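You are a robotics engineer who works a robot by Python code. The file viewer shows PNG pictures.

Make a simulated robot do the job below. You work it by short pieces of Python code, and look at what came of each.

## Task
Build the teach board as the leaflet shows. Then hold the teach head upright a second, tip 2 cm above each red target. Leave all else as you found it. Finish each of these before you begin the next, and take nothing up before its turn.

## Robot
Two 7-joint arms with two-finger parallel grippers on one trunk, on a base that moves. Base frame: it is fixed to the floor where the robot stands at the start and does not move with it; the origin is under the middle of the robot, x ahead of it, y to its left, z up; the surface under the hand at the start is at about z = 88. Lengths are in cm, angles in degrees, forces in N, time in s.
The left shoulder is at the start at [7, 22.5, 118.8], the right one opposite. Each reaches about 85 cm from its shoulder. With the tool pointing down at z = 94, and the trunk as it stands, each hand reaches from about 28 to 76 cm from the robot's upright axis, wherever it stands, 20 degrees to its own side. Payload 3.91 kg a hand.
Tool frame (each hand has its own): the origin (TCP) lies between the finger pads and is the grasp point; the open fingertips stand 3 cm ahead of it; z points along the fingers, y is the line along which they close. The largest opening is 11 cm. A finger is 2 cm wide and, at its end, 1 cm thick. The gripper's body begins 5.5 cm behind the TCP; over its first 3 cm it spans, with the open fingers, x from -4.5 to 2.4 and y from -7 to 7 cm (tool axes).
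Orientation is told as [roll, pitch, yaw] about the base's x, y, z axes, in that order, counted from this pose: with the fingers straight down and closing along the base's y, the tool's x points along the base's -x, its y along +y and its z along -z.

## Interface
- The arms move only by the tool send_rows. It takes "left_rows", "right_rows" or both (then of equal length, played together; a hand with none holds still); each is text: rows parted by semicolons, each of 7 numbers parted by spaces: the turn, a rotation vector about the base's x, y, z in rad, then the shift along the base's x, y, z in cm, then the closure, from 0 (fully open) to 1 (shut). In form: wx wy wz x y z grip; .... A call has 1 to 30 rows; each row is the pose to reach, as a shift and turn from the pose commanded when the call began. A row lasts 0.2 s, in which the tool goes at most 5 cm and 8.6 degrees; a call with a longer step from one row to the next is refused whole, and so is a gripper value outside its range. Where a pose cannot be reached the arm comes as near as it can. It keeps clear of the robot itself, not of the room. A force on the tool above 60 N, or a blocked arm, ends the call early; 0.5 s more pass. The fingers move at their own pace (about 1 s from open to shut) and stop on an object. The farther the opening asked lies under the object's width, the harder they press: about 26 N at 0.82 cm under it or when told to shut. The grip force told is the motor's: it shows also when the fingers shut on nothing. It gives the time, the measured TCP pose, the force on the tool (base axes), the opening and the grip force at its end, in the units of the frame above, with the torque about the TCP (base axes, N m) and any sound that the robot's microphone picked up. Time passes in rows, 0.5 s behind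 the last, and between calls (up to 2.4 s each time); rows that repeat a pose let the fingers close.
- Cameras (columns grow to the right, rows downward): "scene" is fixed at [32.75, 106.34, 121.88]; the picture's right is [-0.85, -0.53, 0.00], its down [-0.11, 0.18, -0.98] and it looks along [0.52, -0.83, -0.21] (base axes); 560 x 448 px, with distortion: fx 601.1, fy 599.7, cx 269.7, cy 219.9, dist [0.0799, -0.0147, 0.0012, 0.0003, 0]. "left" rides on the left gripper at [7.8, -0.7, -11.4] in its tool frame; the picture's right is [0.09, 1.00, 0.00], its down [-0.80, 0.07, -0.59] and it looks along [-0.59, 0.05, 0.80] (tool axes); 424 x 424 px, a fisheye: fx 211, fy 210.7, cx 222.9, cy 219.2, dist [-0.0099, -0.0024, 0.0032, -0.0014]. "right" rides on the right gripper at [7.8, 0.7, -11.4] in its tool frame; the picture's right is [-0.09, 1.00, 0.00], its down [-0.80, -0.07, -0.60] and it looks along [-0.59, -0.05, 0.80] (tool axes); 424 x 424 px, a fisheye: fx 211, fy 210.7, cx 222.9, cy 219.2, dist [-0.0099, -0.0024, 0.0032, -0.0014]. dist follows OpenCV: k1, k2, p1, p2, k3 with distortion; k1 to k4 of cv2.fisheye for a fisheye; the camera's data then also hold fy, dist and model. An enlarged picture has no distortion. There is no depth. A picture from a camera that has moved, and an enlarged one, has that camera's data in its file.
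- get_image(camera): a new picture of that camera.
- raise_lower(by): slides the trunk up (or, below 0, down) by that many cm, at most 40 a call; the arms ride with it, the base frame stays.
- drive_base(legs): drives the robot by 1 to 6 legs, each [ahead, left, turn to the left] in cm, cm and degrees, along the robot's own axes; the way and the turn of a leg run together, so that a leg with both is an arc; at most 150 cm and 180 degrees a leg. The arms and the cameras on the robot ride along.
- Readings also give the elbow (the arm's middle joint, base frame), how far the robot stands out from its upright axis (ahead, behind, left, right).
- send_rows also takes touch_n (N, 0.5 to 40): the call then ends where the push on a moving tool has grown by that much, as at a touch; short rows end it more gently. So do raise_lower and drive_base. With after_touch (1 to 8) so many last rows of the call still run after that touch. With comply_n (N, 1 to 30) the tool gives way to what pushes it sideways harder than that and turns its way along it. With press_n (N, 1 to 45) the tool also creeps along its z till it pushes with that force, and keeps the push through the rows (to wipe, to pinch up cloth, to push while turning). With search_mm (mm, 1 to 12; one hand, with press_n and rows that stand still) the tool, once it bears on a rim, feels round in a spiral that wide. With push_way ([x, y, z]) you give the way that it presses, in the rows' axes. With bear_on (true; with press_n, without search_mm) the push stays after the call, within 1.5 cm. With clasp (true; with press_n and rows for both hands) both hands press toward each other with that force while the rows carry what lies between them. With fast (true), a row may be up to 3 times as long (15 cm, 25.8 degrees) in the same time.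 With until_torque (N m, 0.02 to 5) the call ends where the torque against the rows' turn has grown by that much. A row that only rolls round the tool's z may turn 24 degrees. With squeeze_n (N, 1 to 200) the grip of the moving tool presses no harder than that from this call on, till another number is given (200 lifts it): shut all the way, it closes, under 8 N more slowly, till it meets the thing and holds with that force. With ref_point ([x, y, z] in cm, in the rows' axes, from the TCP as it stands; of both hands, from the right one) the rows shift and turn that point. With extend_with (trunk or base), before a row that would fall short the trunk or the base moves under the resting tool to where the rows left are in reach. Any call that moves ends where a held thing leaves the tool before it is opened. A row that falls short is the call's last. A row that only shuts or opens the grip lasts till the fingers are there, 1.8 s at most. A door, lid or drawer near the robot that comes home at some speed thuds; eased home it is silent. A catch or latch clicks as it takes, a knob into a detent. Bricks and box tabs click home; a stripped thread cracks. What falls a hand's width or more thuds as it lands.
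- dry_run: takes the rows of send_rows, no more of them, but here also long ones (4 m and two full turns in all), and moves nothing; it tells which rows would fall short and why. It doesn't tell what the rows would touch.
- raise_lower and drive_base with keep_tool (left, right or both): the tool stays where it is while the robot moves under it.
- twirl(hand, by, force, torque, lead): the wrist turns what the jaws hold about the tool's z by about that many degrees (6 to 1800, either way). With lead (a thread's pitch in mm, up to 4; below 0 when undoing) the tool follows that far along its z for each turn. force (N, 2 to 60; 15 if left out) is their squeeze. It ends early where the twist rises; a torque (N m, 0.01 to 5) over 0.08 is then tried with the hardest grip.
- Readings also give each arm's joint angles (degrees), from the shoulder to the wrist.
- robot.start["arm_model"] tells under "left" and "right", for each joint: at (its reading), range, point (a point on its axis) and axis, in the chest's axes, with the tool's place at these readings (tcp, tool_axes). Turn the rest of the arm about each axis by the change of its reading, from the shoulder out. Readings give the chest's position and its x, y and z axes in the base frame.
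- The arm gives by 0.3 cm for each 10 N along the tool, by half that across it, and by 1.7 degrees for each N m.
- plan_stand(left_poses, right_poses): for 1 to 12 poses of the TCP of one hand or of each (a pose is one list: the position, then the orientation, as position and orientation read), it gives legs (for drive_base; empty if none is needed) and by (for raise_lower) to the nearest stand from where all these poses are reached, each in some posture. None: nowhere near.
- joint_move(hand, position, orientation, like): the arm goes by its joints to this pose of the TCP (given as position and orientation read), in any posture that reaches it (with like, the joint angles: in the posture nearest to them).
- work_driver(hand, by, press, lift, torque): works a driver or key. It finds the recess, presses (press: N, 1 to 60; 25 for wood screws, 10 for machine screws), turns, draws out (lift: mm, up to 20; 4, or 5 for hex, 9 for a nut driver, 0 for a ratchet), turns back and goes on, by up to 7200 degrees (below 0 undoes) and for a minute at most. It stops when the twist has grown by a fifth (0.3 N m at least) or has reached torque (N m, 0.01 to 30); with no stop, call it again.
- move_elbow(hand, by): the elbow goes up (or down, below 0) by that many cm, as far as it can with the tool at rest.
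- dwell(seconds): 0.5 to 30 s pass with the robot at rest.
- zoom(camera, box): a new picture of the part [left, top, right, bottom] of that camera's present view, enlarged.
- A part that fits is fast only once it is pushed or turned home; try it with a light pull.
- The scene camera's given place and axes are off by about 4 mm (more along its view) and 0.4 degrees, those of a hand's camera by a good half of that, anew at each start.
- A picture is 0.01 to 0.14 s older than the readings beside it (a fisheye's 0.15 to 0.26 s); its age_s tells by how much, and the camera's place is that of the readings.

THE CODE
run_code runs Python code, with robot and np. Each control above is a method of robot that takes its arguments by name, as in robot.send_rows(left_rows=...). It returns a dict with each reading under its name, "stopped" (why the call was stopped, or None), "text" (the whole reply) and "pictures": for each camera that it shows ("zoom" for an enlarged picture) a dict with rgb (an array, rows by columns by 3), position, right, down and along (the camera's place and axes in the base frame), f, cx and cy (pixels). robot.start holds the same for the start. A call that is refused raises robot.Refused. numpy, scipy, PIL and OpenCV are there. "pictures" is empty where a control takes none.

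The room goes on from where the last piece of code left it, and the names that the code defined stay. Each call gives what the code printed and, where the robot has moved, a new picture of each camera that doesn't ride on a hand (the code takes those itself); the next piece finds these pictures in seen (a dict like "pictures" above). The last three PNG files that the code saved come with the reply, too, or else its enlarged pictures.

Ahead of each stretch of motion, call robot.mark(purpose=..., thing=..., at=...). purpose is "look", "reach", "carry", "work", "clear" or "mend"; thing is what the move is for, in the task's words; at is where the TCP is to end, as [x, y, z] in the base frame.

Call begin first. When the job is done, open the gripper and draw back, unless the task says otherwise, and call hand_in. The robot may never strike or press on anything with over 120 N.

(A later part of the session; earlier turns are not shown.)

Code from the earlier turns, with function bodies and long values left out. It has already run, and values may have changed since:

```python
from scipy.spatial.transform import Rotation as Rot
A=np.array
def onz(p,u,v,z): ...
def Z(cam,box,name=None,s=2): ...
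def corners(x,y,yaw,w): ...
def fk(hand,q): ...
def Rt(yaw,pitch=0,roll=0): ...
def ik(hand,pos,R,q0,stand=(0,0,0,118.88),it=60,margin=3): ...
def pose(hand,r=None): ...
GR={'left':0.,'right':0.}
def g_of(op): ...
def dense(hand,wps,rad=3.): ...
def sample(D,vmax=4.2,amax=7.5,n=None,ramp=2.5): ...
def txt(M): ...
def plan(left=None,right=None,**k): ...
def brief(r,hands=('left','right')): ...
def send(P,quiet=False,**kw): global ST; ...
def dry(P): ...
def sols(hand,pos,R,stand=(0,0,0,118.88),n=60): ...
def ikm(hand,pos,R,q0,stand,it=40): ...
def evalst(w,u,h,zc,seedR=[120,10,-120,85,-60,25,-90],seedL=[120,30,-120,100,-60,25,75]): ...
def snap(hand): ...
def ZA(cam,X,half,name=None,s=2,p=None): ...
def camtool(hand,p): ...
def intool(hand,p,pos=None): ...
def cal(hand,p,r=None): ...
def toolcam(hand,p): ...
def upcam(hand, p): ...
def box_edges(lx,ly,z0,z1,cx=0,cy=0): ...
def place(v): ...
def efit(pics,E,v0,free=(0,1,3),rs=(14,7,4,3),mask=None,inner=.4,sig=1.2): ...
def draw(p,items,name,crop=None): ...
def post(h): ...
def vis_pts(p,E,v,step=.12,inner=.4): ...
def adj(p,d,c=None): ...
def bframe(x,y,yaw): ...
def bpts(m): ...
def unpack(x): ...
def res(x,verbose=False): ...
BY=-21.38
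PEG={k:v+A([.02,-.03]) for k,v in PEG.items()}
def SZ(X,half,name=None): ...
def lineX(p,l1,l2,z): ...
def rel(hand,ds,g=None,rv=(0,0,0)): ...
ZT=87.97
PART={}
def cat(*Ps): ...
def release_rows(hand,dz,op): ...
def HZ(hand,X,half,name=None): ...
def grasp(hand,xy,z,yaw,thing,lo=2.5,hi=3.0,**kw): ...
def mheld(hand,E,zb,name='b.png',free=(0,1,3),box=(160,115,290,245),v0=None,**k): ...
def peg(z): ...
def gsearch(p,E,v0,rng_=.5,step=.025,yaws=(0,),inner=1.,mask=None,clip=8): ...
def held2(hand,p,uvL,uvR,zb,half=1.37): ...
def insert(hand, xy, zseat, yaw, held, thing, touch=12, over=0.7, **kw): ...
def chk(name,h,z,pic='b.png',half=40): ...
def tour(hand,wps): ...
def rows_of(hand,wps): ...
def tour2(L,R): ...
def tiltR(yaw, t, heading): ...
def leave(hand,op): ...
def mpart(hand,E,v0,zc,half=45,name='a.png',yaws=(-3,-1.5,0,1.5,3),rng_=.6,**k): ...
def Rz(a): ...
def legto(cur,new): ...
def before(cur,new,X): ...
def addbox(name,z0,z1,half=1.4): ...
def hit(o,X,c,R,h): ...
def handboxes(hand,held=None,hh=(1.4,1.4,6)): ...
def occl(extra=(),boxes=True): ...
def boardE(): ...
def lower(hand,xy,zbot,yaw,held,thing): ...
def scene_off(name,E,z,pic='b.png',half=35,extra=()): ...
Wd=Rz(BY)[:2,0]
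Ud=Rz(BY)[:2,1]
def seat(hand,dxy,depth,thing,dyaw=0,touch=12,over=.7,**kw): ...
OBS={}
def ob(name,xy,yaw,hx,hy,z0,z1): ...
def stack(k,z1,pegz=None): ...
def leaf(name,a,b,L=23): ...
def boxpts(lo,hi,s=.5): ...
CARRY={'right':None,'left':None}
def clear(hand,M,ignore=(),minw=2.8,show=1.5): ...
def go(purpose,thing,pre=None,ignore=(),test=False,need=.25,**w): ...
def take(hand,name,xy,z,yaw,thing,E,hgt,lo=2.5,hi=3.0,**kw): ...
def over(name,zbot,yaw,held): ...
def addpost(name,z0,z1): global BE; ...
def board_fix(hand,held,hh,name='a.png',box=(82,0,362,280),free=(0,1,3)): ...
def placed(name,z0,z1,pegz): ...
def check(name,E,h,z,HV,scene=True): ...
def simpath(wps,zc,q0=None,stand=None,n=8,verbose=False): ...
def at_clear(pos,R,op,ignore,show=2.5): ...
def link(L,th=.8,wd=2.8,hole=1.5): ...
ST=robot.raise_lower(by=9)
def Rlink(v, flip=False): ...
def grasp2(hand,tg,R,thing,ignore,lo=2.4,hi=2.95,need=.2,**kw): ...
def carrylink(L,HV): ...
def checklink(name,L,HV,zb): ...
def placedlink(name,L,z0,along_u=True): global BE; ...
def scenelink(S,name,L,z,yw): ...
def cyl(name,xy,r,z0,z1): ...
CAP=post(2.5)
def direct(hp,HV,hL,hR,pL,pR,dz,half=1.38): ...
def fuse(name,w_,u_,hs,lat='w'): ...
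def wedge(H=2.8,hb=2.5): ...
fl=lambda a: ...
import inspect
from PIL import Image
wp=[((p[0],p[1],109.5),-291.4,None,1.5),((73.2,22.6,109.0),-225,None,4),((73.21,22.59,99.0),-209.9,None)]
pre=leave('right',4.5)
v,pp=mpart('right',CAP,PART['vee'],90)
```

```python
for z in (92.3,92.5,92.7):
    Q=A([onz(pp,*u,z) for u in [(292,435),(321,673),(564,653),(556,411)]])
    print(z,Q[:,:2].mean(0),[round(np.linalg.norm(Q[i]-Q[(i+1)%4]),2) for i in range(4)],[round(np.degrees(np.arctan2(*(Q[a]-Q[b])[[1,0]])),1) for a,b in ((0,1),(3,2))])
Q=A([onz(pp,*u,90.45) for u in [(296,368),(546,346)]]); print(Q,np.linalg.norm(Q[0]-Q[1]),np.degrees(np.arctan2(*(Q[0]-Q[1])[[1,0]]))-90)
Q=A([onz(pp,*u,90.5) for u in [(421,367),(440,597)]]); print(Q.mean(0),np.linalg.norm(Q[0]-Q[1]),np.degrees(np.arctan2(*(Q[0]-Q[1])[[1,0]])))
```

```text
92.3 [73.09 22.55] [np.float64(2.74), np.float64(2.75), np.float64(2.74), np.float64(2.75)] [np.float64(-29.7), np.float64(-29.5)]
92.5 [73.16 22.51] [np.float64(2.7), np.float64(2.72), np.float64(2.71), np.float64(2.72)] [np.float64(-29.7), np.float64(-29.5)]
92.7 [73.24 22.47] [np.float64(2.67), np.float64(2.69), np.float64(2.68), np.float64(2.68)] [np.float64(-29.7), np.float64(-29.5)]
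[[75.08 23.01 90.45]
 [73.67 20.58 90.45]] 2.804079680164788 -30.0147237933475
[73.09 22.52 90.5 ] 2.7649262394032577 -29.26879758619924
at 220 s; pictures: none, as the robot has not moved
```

```python
print(set(e[4] for e in CAP))
VE=[e for e in CAP if e[4]!='top']
for s in (1,-1):
    VE.append(((1.35,s*1.35,4.5),(-1.35,s*1.35,4.5),(0,s,0),(0,-s*.83,.56),'top'))
    for t in (1,-1): VE.append(((t*1.35,s*1.35,4.5),(t*1.35,0,2.5),(t,0,0),(0,-s*.83,.56),'top'))
v,pp=mpart('right',VE,[73.16,22.51,ZT,-29.7],90,yaws=(0,),rng_=.2)
assert abs(v[3]+29.7)<1 and np.linalg.norm(v[:2]-[73.16,22.51])<.15
HV=take('right','vee',v[:2],91.7,v[3]-180,'white V',VE,4.6)
```

```text
{'bot', 'top', 'ver'}
fit [ 73.12  22.58  87.97 -29.41   0.     0.  ] (178, 0.75, 0.78)
clearance: {}
right p [73.3, 22.42, 91.68] o [-0.1, -0.2, 150.7] F [0.9, 0.1, 2.5] T [0.05, -0.03, 0.0] gap 2.71 gf 26.3 q [89.0, 39.3, -126.7, 85.5, -52.5, 2.1, -24.7]
t 222.6 stopped None ["right joints allow a turn about the tool's z of: [210.0, -150.0]"]
held [ 0.2   0.03 -3.71  0.    0.    0.  ] (115, 0.46, 0.86)
at 223 s; pictures: scene, a.png, c.png
```

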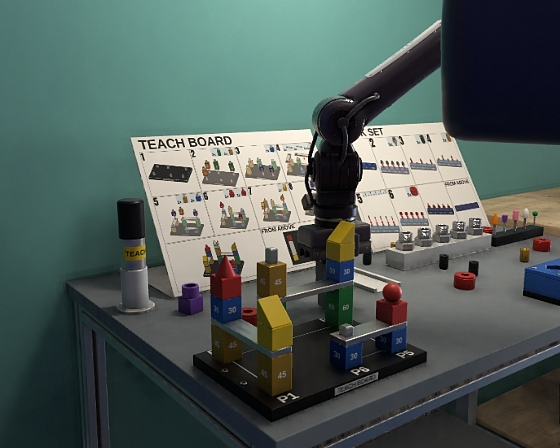

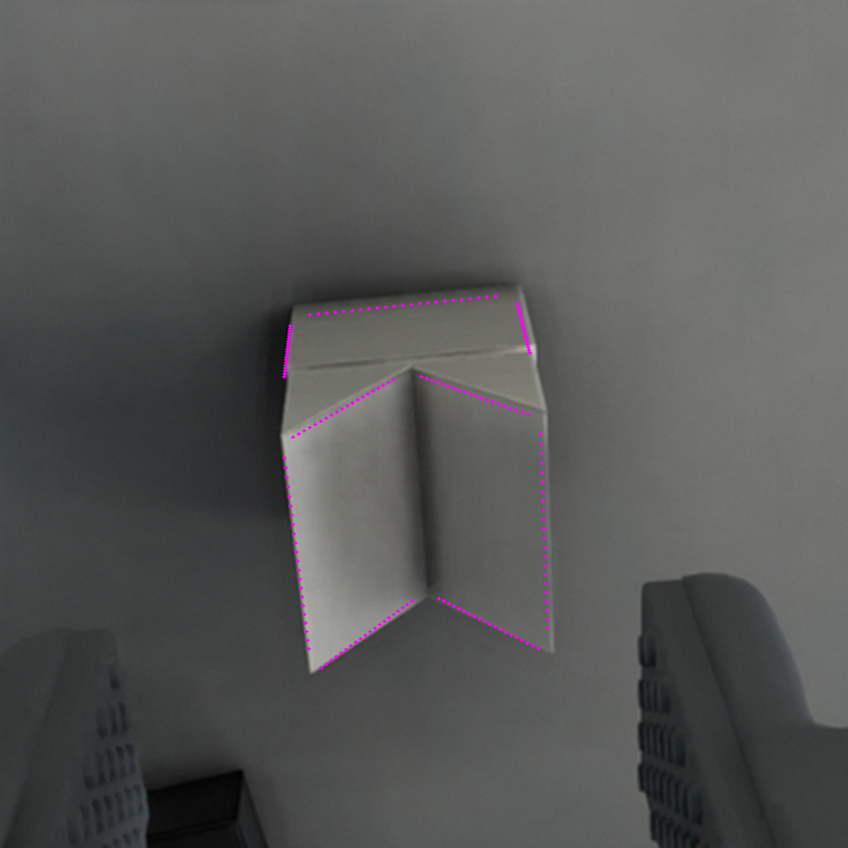

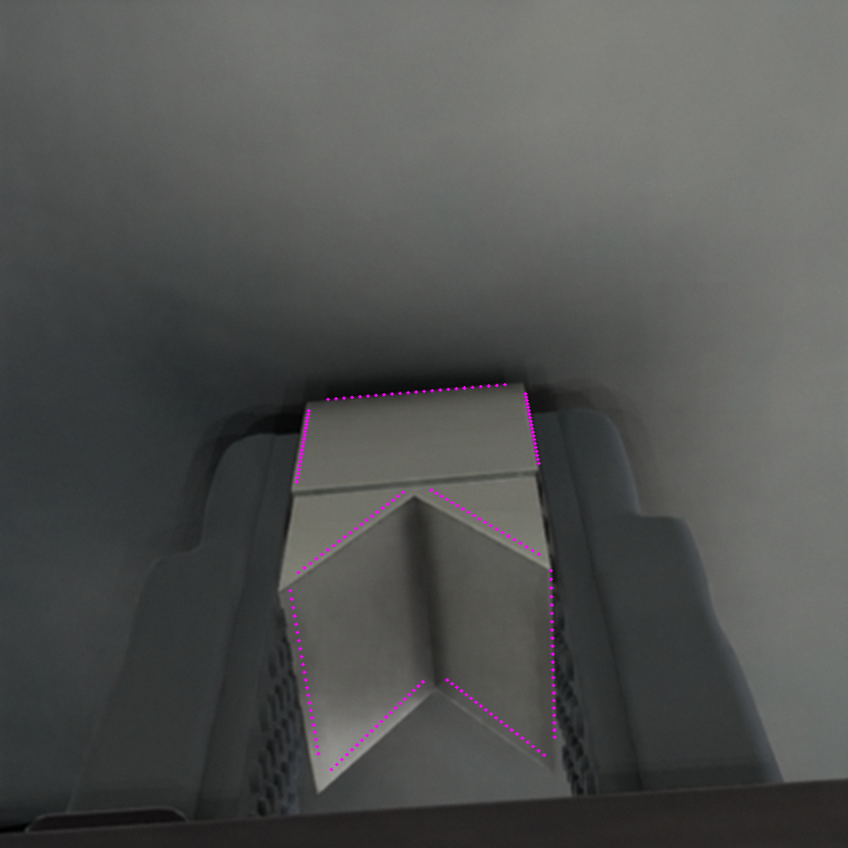

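```python
HV[1]=0.
yaw=BY-180
tg=over('P3',103.55,yaw,HV); print(tg)
p,R=pose('right')
wp=[((p[0]+.6,p[1]-.3,109.5),-209.4,None,6),((tg[0],tg[1],109.5),yaw,None,1.5),(tg,yaw,None)]
go('carry','white V',right=wp,ignore=('table',))
hp=HZ('right',[*PEG['P3'],103],45,'c.png')
sp=SZ([*PEG['P3'],103],28,'b.png')
```

```text
[ 72.69  42.79 107.26]
clearance: {'P3_peg': (0.8, 12.0)}
right p [72.67, 42.73, 107.21] o [-0.2, 0.3, 158.5] F [0.0, 0.5, -0.6] T [-0.01, -0.04, -0.01] gap 2.69 gf 25.9 q [103.1, 20.9, -112.4, 102.3, -70.0, 7.7, 0.8]
t 225.4 stopped None ["right joints allow a turn about the tool's z of: [170.0, -190.0]"]
at 225 s; pictures: scene, c.png, b.png
```

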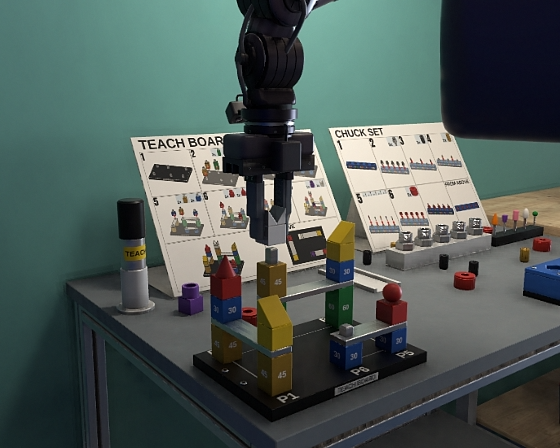

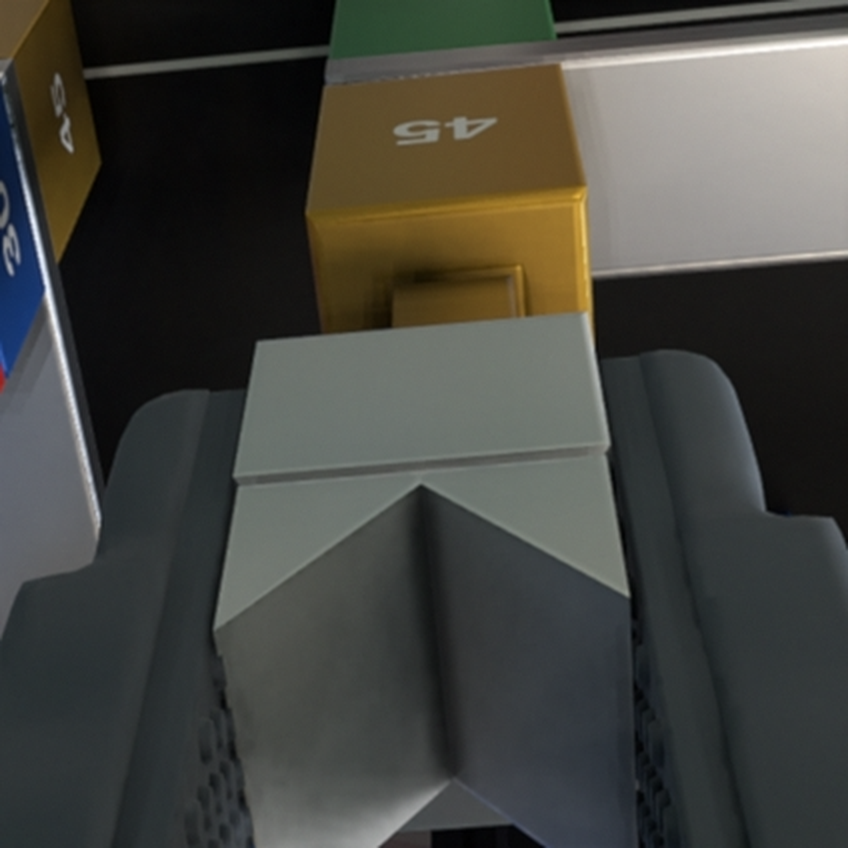

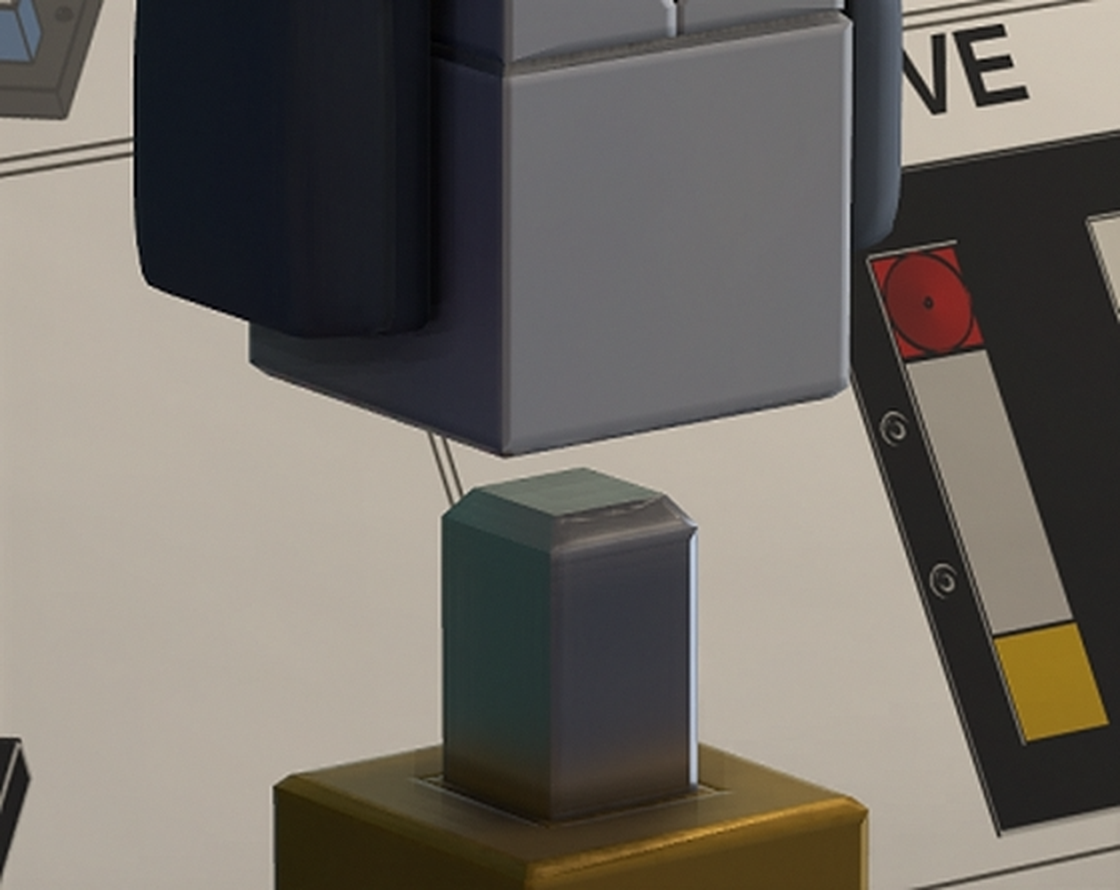

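```python
w_,u_=direct(hp,HV,(257,341),(586,312),(306,213),(586,188),pose('right')[0][2]+HV[2]-100.73)
c=fuse('P3',w_,u_,-0.145,lat='u'); print(c)
assert np.linalg.norm(c)<.35
r=seat('right',c,2.8,'white V',touch=10)
S=chk('P3',2.5,100.73)
```

```text
widths 2.80 2.71 direct w,u -0.09 0.25 yaw 0.2
hand predicts -0.15 scene -0.14 fused [-0.09  0.25]
[-0.   -0.27]
right p [72.69, 42.54, 104.46] o [-0.3, 0.2, 158.5] F [-0.2, 1.1, 2.1] T [0.01, 0.09, -0.03] gap 2.69 gf 25.6 q [100.0, 20.8, -114.0, 100.8, -67.9, 5.1, -0.5]
t 227.6 stopped stopped in row 9 (right hand): the force on the tool changed by as much as was asked; the commanded pose now lies on the row's line, as far along as the tool got ["right joints allow a turn about the tool's z of: [180.0, -190.0]", "stopped in row 9 (right hand): the force on the tool changed by as much as was asked; the commanded pose now lies on the row's line, as far along as the tool got"]
sank 2.75 of 2.80
scene: dz -0.01 dx -0.01 (148, 0.35, 0.95)
at 228 s; pictures: scene, b.png
```

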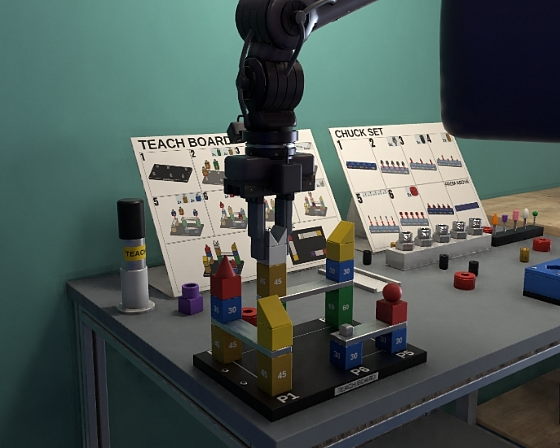

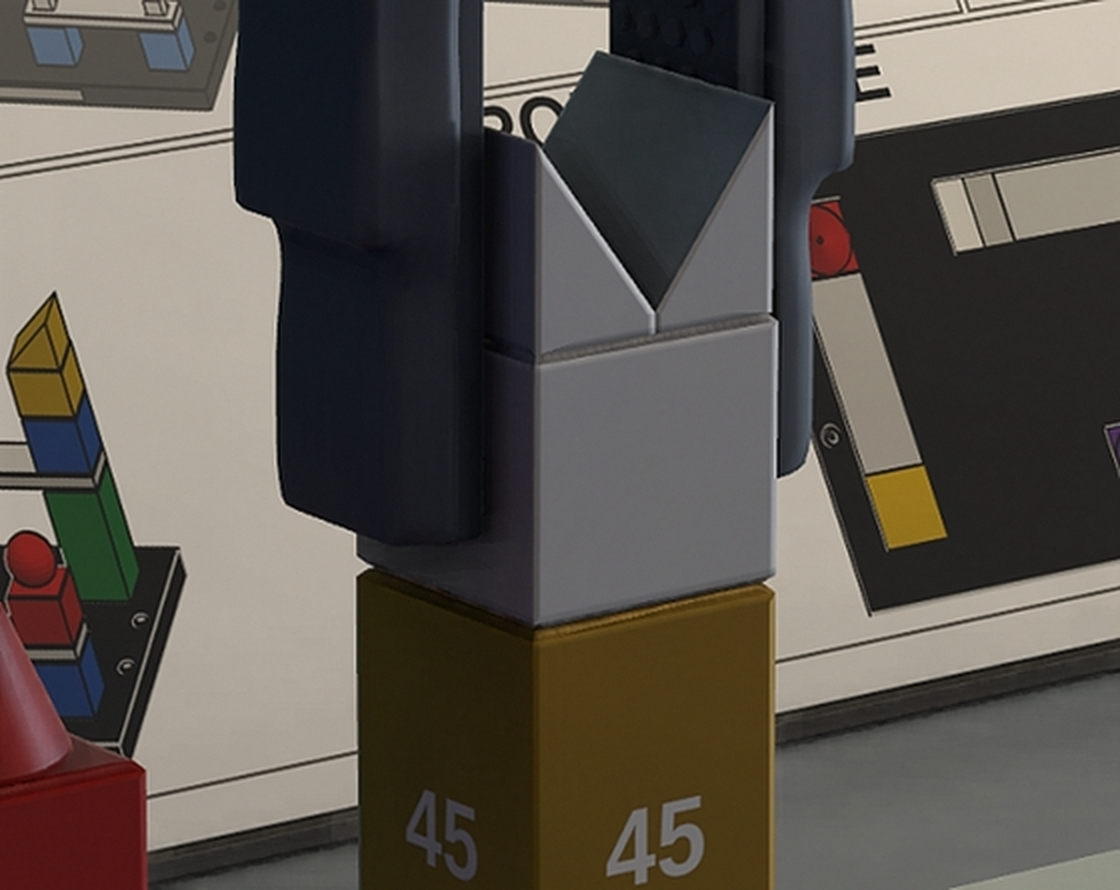

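```python
placed('P3',100.73,105.3,None)
print(ST['text'])
for y in (-97.8,-187.8,-277.8):
    print(y,[at_clear((92.47,36.34,z),y,4.5,('purple','table'),4) for z in (91.7,99)])
for y in (-100,-130,-160,-190,-220,-250,-280):
    print('teach',y,[at_clear((100.2,40,z),y,6,('teach','table'),5) for z in (101.5,112)])
print(OBS['teach'],OBS['leaflet'])
```

```text
t: 227.6
left_position: [71.88, 86.78, 137.06]
left_orientation: [-0.1, 0.0, -11.2]
left_force: [0.0, 0.4, 0.0]
left_torque: [-0.01, 0.01, -0.01]
left_finger_gap: 10.98
left_gripper_force: 0.1
left_joint angles: [10.2, 141.8, 8.3, 113.9, -82.5, 54.4, 116.9]
left_elbow: [42.59, 95.96, 160.98]
right_position: [72.69, 42.54, 104.46]
right_orientation: [-0.3, 0.2, 158.5]
right_force: [-0.2, 1.1, 2.1]
right_torque: [0.01, 0.09, -0.03]
right_finger_gap: 2.69
right_gripper_force: 25.6
right_joint angles: [100.0, 20.8, -114.0, 100.8, -67.9, 5.1, -0.5]
right_elbow: [58.91, 19.11, 141.45]
right joints allow a turn about the tool's z of: [180.0, -190.0]
trunk travel left (down, up): [-86.8, 7.2]
robot x, y, heading: [30.08, 57.02, -11.4]
stands out: [54.7, 26.5, 48.7, 38.2]
chest position: [30.59, 57.19, 137.33]
chest axes: [[0.981, -0.1938, -0.0033], [0.1938, 0.981, -0.0014], [0.0035, 0.0008, 1.0]]
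stopped in row 9 (right hand): the force on the tool changed by as much as was asked; the commanded pose now lies on the row's line, as far along as the tool got
-97.8 [{'teach': -0.35, 'leaflet': 3.02}, {'teach': 1.01}]
-187.8 [{'teach': 1.03, 'leaflet': 2.04}, {'teach': 2.81}]
-277.8 [{'teach': -1.72, 'leaflet': 3.02}, {'teach': 1.0}]
teach -100 [{'leaflet': 4.28}, {}]
teach -130 [{'leaflet': 4.51}, {}]
teach -160 [{'leaflet': 4.62}, {}]
teach -190 [{'leaflet': 4.84}, {}]
teach -220 [{'leaflet': 2.83}, {}]
teach -250 [{'leaflet': 4.17}, {}]
teach -280 [{}, {}]
(array([100.2 ,  40.  ,  95.73]), array([[1., 0., 0.],
       [0., 1., 0.],
       [0., 0., 1.]]), array([1.9 , 1.9 , 7.77])) (array([ 97.83,  10.03, 100.98]), array([[ 0.32,  0.44,  0.84],
       [ 0.95, -0.15, -0.28],
       [ 0.  ,  0.88, -0.47]]), array([22.13, 15.04,  0.3 ]))
at 228 s; pictures: none, as the robot has not moved
```

```python
for t in (15,20,25,30):
    R=tiltR(-187.8,t,-7.8); back=2.2*np.tan(np.radians(t))
    tg=A([92.47,36.34,91.6])-back*A([np.cos(np.radians(-7.8)),np.sin(np.radians(-7.8)),0])
    R6=tiltR(BY-180,t,BY); t6=np.r_[PEG['P6']-back*Wd,93.23+3.63]
    print(t,at_clear(tg,R,4.5,('purple','table'),5),'P6',at_clear(t6,R6,4.5,('P6','L56'),4))
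    for zc in (137.3,132,127):
        out=[]
        for (pp_,RR) in ((tg-R[:,2]*7,R),(tg,R),(t6,R6),(A([99.7,40,101.5]),tiltR(-180,t,0)),(A([99.7,40,111]),tiltR(-180,t,0)),(A([75,49.4,119]),tiltR(-180,t,0)),(A([58.8,35.3,113]),tiltR(-180,t,0))):
            q,m,j=ikm('right',pp_,RR,ST['right_joint angles'],(30.08,57.02,-11.4,zc)); out.append('%d(%d) e%d'%(m,j,q[3]))
        print('  ',zc,out)
```

```text
15 {'teach': 1.39, 'leaflet': 4.58} P6 {'P5_peg': 3.55, 'P1': 3.51, 'P5': 2.81}
   137.3 ['27(5) e58', '25(2) e35', '20(5) e120', '-20(3) e12', '-1(3) e18', '27(5) e106', '-2(4) e146']
   132 ['26(5) e64', '27(5) e47', '16(4) e127', '-6(3) e16', '-1(3) e20', '27(5) e105', '-3(4) e147']
   127 ['24(5) e68', '26(5) e55', '11(4) e132', '-1(3) e18', '-4(3) e22', '25(5) e103', '-2(4) e146']
20 {'teach': 1.8, 'leaflet': 4.61} P6 {'P5_peg': 3.55, 'P1': 3.58, 'P5': 2.81}
   137.3 ['30(5) e66', '31(2) e45', '18(5) e121', '5(3) e16', '13(2) e27', '27(5) e110', '-5(4) e149']
   132 ['27(5) e72', '30(5) e55', '15(4) e128', '11(2) e24', '13(2) e29', '27(5) e109', '-7(4) e151']
   127 ['26(5) e76', '28(5) e62', '9(4) e134', '13(2) e28', '12(2) e28', '25(5) e107', '-6(4) e150']
25 {'teach': 2.57, 'leaflet': 4.68, 'capL_0': 4.77, 'capL_1': 4.84, 'capL_4': 4.96, 'capL_5': 4.77} P6 {'P5_peg': 3.55, 'P1': 3.67, 'P5': 2.81}
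   137.3 ['32(5) e73', '36(2) e53', '16(3) e122', '16(2) e27', '21(2) e39', '27(5) e113', '-7(4) e151']
   132 ['29(5) e78', '33(5) e62', '14(4) e129', '20(2) e35', '21(2) e42', '27(5) e112', '-10(4) e154']
   127 ['27(5) e82', '30(5) e68', '8(4) e135', '21(2) e40', '20(2) e41', '25(5) e110', '-9(4) e153']
30 {'P3_peg': 4.83, 'P3': 4.01, 'teach': 3.62, 'leaflet': 4.8, 'capL_0': 4.05, 'capL_1': 4.1, 'capL_2': 4.4, 'capL_3': 4.64, 'capL_4': 4.22, 'capL_5': 4.05} P6 {'P5_peg': 3.55, 'P1': 3.83, 'P5': 2.82}
   137.3 ['35(5) e78', '41(2) e59', '12(3) e122', '24(2) e38', '27(2) e48', '27(4) e116', '-10(4) e154']
   132 ['31(5) e84', '36(5) e67', '13(4) e130', '27(2) e45', '27(2) e51', '27(5) e116', '-13(4) e157']
   127 ['29(5) e88', '33(5) e73', '7(4) e136', '27(2) e49', '26(2) e51', '25(5) e114', '-13(4) e157']
at 228 s; pictures: none, as the robot has not moved
```

```python
TP=25; hd=-7.8
Rp=tiltR(hd-180,TP,hd); back=2.2*np.tan(np.radians(TP))
tgp=A([92.47,36.34,91.6])-back*A([np.cos(np.radians(hd)),np.sin(np.radians(hd)),0])
p,R=pose('right'); g0=GR['right']
pre=leave('right',4.5)
hov=tgp-Rp[:,2]*7.5
wp=[((p[0],p[1],110.3),-201.4,None,1.5),((84,39,109.5),tiltR(-192,12,hd),None,6),(hov,Rp,None)]
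P=go('reach','purple cup',pre=pre,right=wp,ignore=('P3_peg',),test=True)
GR['right']=g0; print(hov)
```

```text
clearance: {'P3': (0.61, 1.2)}
11 rows every row is in reach
[88.31 36.91 98.4 ]
at 228 s; pictures: scene
```

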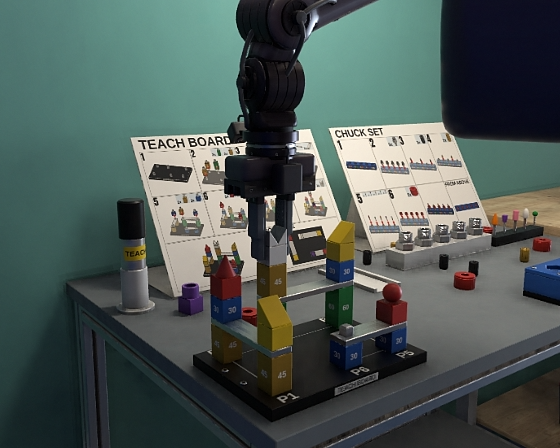

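```python
pre=leave('right',4.5)
go('reach','purple cup',pre=pre,right=wp,ignore=('P3_peg',))
v,pp=mpart('right',CAP,PART['purple'],90)
```

```text
clearance: {'P3': (0.61, 1.2)}
right p [88.27, 36.98, 98.29] o [0.4, 24.9, 172.5] F [-0.3, 0.5, 0.6] T [-0.04, 0.01, 0.0] gap 4.5 gf 0.0 q [94.7, 15.6, -126.8, 79.2, -44.1, -11.5, -28.4]
t 230.8 stopped None ["right joints allow a turn about the tool's z of: [360.0, -160.0]"]
fit [92.13 36.04 87.97 -7.42  0.    0.  ] (139, 0.57, 0.94)
at 231 s; pictures: scene, a.png
```

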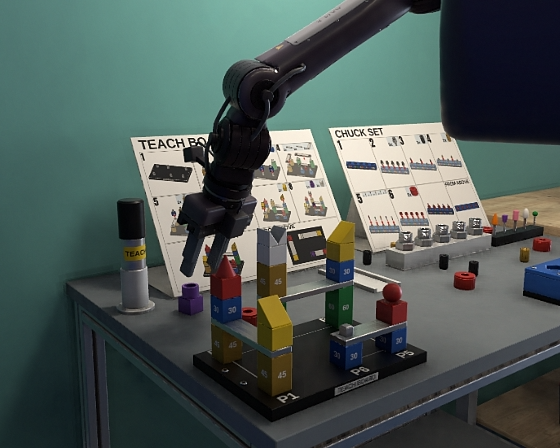

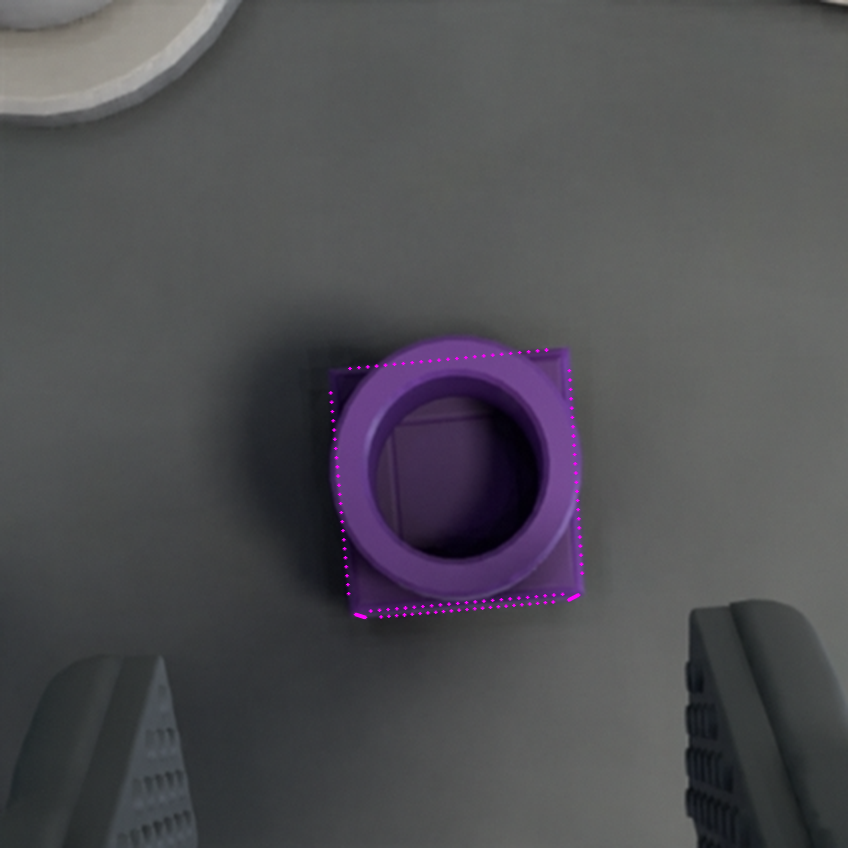

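```python
TH1=HZ('right',[100.2,40,94],70,'b.png')
hd=v[3]; Rp=tiltR(hd-180,TP,hd)
tgp=A([v[0],v[1],91.55])-back*A([np.cos(np.radians(hd)),np.sin(np.radians(hd)),0])
grasp2('right',tgp,Rp,'purple cup',('purple','table'))
v2,pp=mpart('right',CAP,v,90,name='c.png',rng_=.3)
p,R=pose('right'); HCp=R.T@(A([v2[0],v2[1],ZT])-p); HCR=R.T@Rz(v2[3]); print(HCp)
```

```text
clearance: {}
right p [90.91, 36.14, 91.78] o [0.2, 25.0, 172.6] F [0.5, -0.1, 0.0] T [-0.01, 0.03, 0.0] gap 2.76 gf 25.6 q [82.7, 11.6, -124.2, 62.1, -39.3, -10.8, -38.3]
t 233.2 stopped None ["right joints allow a turn about the tool's z of: [350.0, -150.0]"]
fit [92.08 35.96 87.97 -8.35  0.    0.  ] (68, 0.91, 0.74)
[-0.54  0.01  3.95]
at 233 s; pictures: scene, b.png, c.png
```

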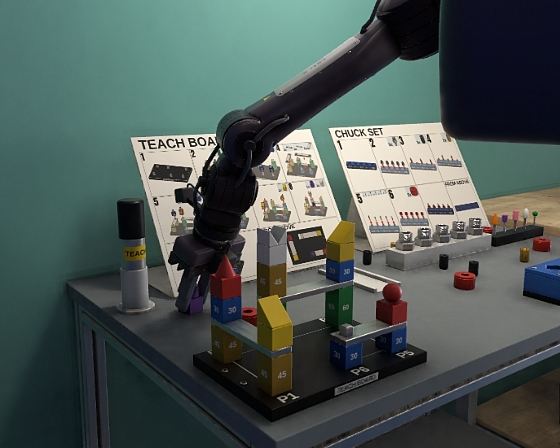

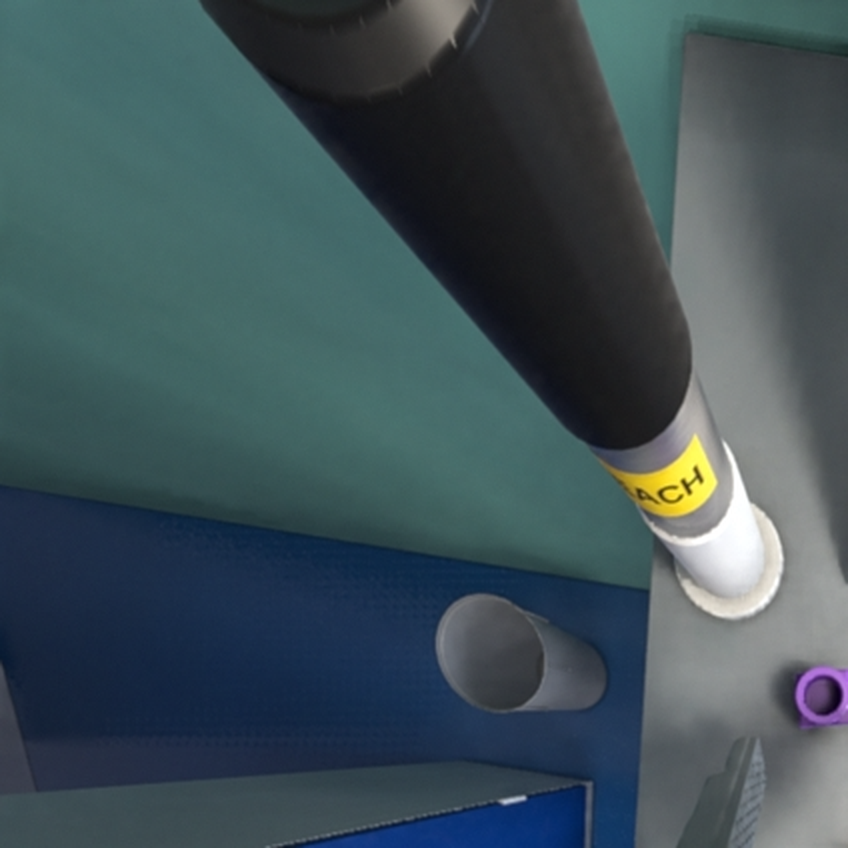

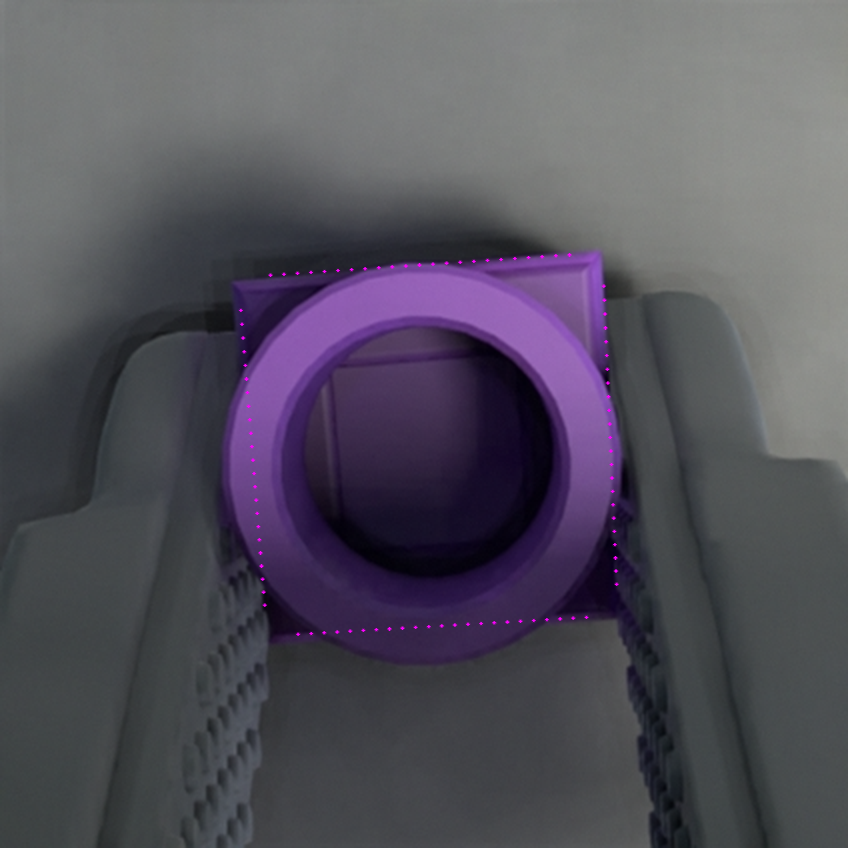

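```python
p,R=pose('right')
for k in ('purple','purple_peg'): OBS.pop(k,None)
HCR=R.T@Rz(-7.4)
CARRY['right']=boxpts([-1.4,-1.4,0],[1.4,1.4,4.1],.4)@HCR.T+HCp
R6=tiltR(BY-180,TP,BY)
t6=np.r_[PEG['P6'],95.25]-R6@HCp; print(t6)
wp=[((p[0]-2.0,p[1]+.3,111.3),Rp,None,7),((t6[0]+.3,t6[1]-.1,111.3),R6,None,5),(t6,R6,None)]
P=go('carry','purple cup',right=wp,ignore=('table',),test=True)
q=ST['right_joint angles']
for m in P['right']:
    q,mm,j=ikm('right',p+m[3:6],Rot.from_rotvec(m[:3]).as_matrix()@R,q,(30.08,57.02,-11.4,137.3),it=15); print(np.round(p+m[3:6],1),np.round(q),round(mm),j)
```

```text
[60.64 43.23 99.06]
clearance: {'P6_peg': (0.8, 16.0)}
16 rows every row is in reach
[90.8 36.2 92.6] [  73.   15. -104.   58.  -46.  -20.  -54.] 38 5
[90.6 36.2 95.1] [  76.   17. -104.   63.  -49.  -20.  -51.] 35 5
[90.2 36.3 99.1] [  84.   18. -108.   70.  -52.  -17.  -44.] 32 5
[ 89.7  36.3 103.2] [  92.   19. -113.   75.  -54.  -13.  -37.] 30 5
[ 88.9  36.5 107.3] [  99.   20. -116.   81.  -56.   -9.  -32.] 28 5
[ 86.3  37.1 110.4] [ 106.   21. -119.   90.  -57.   -7.  -24.] 27 5
[ 82.3  38.  111.3] [ 111.   22. -120.  100.  -59.   -9.  -15.] 25 5
[ 78.3  39.  111.3] [ 115.   22. -122.  109.  -60.  -10.   -5.] 24 5
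[ 74.2  40.  111.3] [ 118.   21. -123.  117.  -61.  -11.    6.] 23 5
[ 70.1  40.9 111.3] [ 121.   18. -124.  125.  -62.  -12.   17.] 19 4
[ 66.1  41.9 111.3] [ 124.   14. -123.  131.  -64.  -12.   29.] 13 4
[ 62.3  42.8 110.2] [ 123.    9. -122.  136.  -66.  -13.   41.] 8 4
[ 60.8  43.2 106.4] [ 117.    3. -126.  135.  -65.  -20.   46.] 9 4
[ 60.7  43.2 102.4] [ 109.    2. -129.  130.  -66.  -27.   44.] 14 4
[60.7 43.2 99.9] [ 102.    2. -131.  127.  -67.  -31.   42.] 16 3
[60.6 43.2 99.1] [ 100.    3. -131.  126.  -67.  -33.   41.] 16 3
at 233 s; pictures: scene
```

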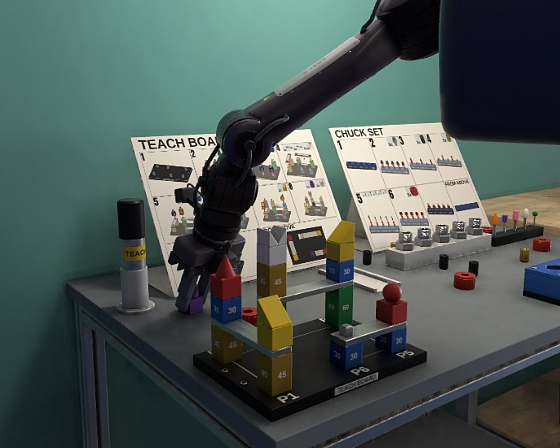

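```python
wp=[((p[0]-2.0,p[1]+.3,111.3),Rp,None,7),((65.5,42.0,111.3),R6,None,4),(t6+[0,0,3.5],R6,None,2.5),(t6,R6,None)]
go('carry','purple cup',right=wp,ignore=('table',))
hp=HZ('right',[*PEG['P6'],95.5],50,'c.png')
sp=SZ([*PEG['P6'],95],30,'b.png')
```

```text
clearance: {'P6_peg': (0.8, 16.0)}
right p [60.68, 43.09, 98.91] o [-0.1, 24.9, 158.9] F [0.2, -0.3, -0.2] T [-0.02, -0.03, -0.04] gap 2.76 gf 25.8 q [98.5, 4.3, -130.0, 127.0, -69.2, -35.1, 41.7]
t 236.8 stopped None ["right joints allow a turn about the tool's z of: [130.0, -160.0]"]
at 237 s; pictures: scene, c.png, b.png
```

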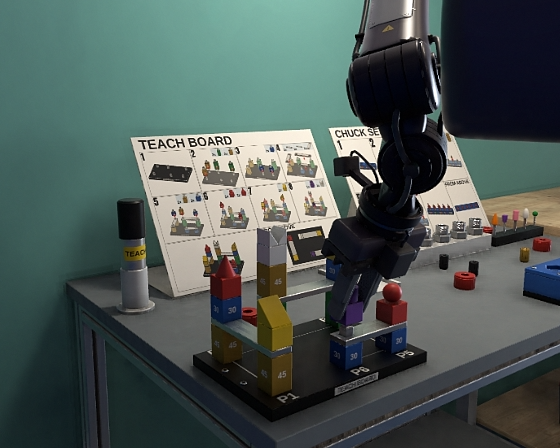

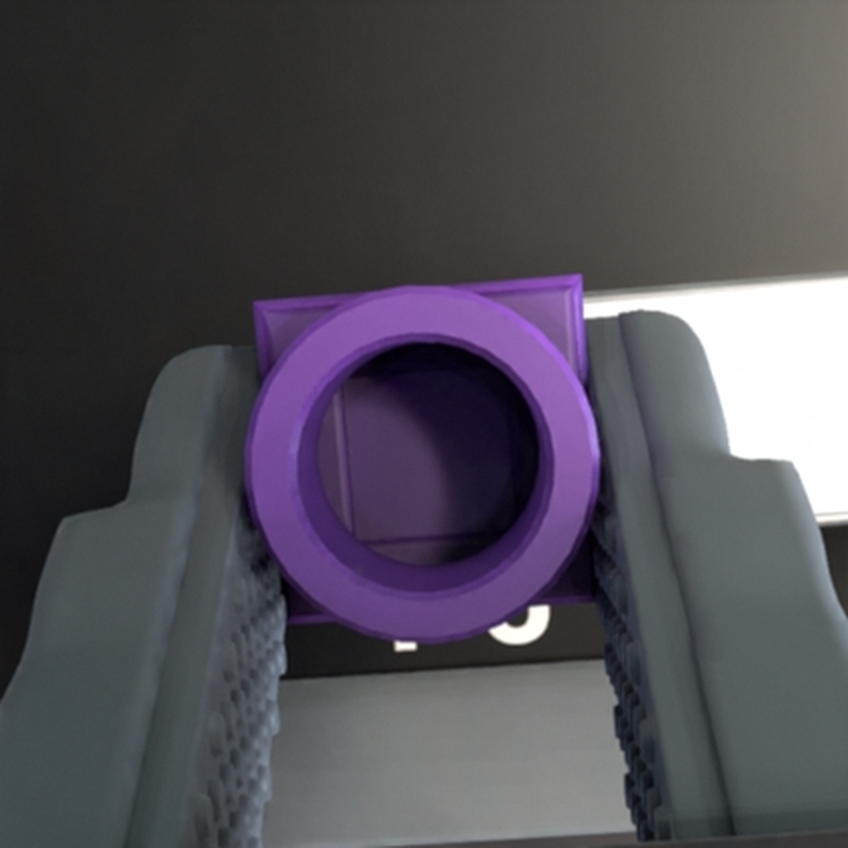

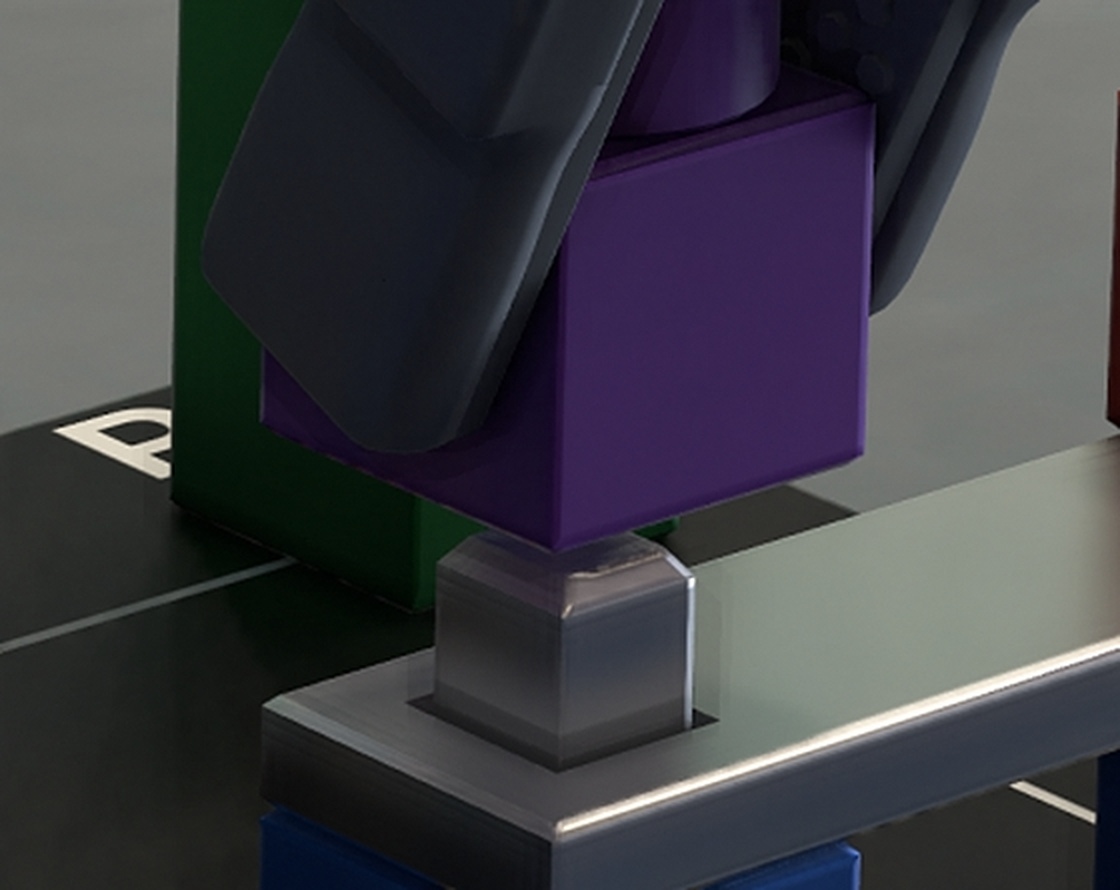

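```python
p,R=pose('right'); cb=p+R@HCp; print(cb, (cb[:2]-PEG['P6'])@Wd,(cb[:2]-PEG['P6'])@Ud)
Q=A([onz(hp,*u,cb[2]+2.4) for u in [(253,301),(583,274),(595,602),(286,624)]]); cc=Q[:,:2].mean(0)
print('cup',cc,[round(float(np.linalg.norm(Q[i]-Q[(i+1)%4])),2) for i in range(4)],np.degrees(np.arctan2(*(Q[0]-Q[1])[[1,0]]))-90)
L=A([onz(hp,*u,93.13) for u in [(585,295),(847,272),(819,527),(847,525)]]); wl=L[:,:2]@Wd; print('link w',wl,np.degrees(np.arctan2(*(L[0]-L[1])[[1,0]]))-90)
w_=cc@Wd-(wl[0]+wl[1]+wl[2]+wl[3])/4; print('w',w_, 'front edges',Q[:2,:2]@Wd)
```

```text
[61.77 42.66 95.1 ] 0.07703076778903697 -0.10166314508843959
cup [61.75 42.67] [2.86, 2.85, 2.78, 2.85] -21.151221835297875
link w [43.31 43.34 40.54 40.54] -20.780020221044722
w 0.006943118586391961 front edges [43.36 43.37]
at 237 s; pictures: none, as the robot has not moved
```

```python
r=seat('right',-0.04*Ud,1.9,'purple cup',dyaw=-.1,touch=10)
S=chk('P6',2.5,93.23)
```

```text
right p [60.74, 43.2, 97.1] o [-0.2, 24.9, 158.3] F [-1.0, 0.2, -1.5] T [-0.02, 0.05, 0.05] gap 2.76 gf 26.2 q [95.8, 3.6, -131.8, 124.4, -67.6, -37.2, 40.5]
t 238.7 stopped stopped in row 7 (right hand): the force on the tool changed by as much as was asked; the commanded pose now lies on the row's line, as far along as the tool got ["right joints allow a turn about the tool's z of: [140.0, -140.0]", "stopped in row 7 (right hand): the force on the tool changed by as much as was asked; the commanded pose now lies on the row's line, as far along as the tool got"]
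sank 1.81 of 1.90
scene: dz -0.08 dx 0.01 (152, 0.51, 0.95)
at 239 s; pictures: scene, b.png
```

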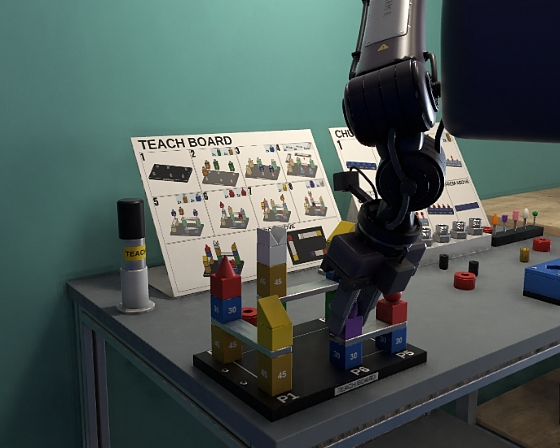

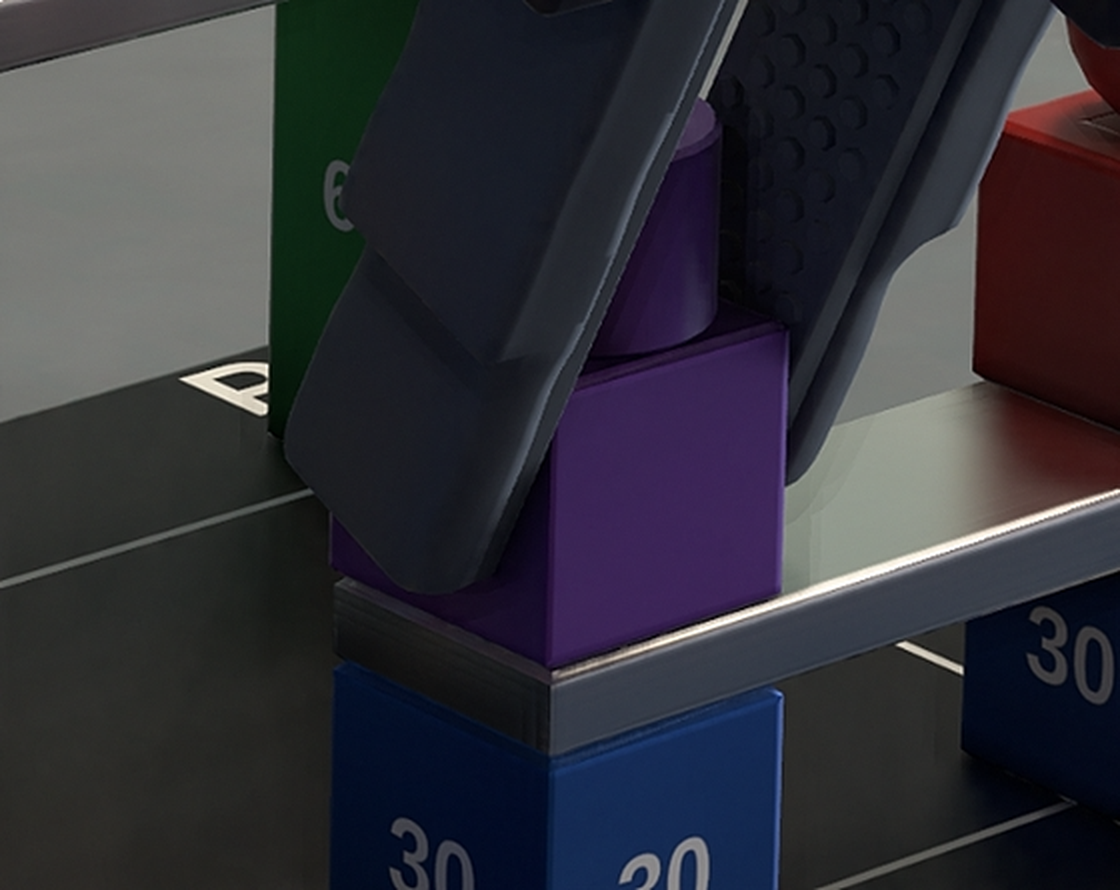

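```python
placed('P6',93.23,97.4,None)
T0=SZ([100.2,40,95.7],75,'a.png')
print(ST['chest position'],ST['robot x, y, heading'])
st=(30.08,57.02,-11.4,ST['chest position'][2])
for t in (25,30):
    print('tilt',t)
    for nm,X in (('pick',(100.2,40,101.3)),('lift',(100.2,40,111)),('cone',(75.06,49.38,118.3)),('ball',(58.82,35.34,113.2))):
        out=[]
        for h in (-90,-60,-30,0,15,30,60,90,120):
            q,m,j=ikm('right',A(X),tiltR(h-180,t,h),[95,10,-125,90,-55,-15,-h*.5],st); out.append('%d:%d(%d)e%d'%(h,m,j,q[3]))
        print(nm,' '.join(out))
LP=Z('left',(0,0,424,424)); Image.fromarray(LP['rgb']).save('b.png')
```

```text
[30.61, 57.21, 137.17] [30.08, 57.01, -11.4]
tilt 25
pick -90:-99(3)e3 -60:-99(3)e1 -30:-26(3)e13 0:14(2)e24 15:17(2)e26 30:17(2)e23 60:-99(3)e-3 90:-99(3)e0 120:-99(3)e-4
lift -90:-99(3)e22 -60:-57(3)e8 -30:1(3)e17 0:19(2)e36 15:23(2)e37 30:23(2)e34 60:7(3)e18 90:-99(4)e-8 120:-99(3)e0
cone -90:2(2)e80 -60:10(2)e94 -30:19(2)e105 0:27(5)e113 15:29(4)e114 30:29(4)e114 60:33(4)e110 90:34(5)e101 120:28(3)e90
ball -90:11(4)e132 -60:3(4)e140 -30:-4(4)e148 0:-8(4)e152 15:-8(4)e152 30:-6(4)e150 60:0(4)e143 90:8(4)e135 120:16(4)e127
tilt 30
pick -90:-99(3)e12 -60:-99(3)e-9 -30:-10(3)e12 0:22(2)e35 15:25(2)e36 30:25(2)e32 60:-5(3)e5 90:-99(4)e-1 120:-99(4)e-7
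lift -90:-99(3)e19 -60:-57(3)e13 -30:7(2)e24 0:26(2)e46 15:29(2)e47 30:30(2)e43 60:17(3)e23 90:-99(4)e-5 120:-99(3)e18
cone -90:-1(2)e76 -60:6(2)e93 -30:17(2)e107 0:27(5)e116 15:25(4)e118 30:26(4)e117 60:31(4)e112 90:36(5)e102 120:29(3)e88
ball -90:12(4)e131 -60:3(4)e140 -30:-5(4)e149 0:-10(4)e154 15:-10(4)e154 30:-8(4)e152 60:0(4)e144 90:9(4)e134 120:19(4)e124
at 239 s; pictures: a.png, b.png
```

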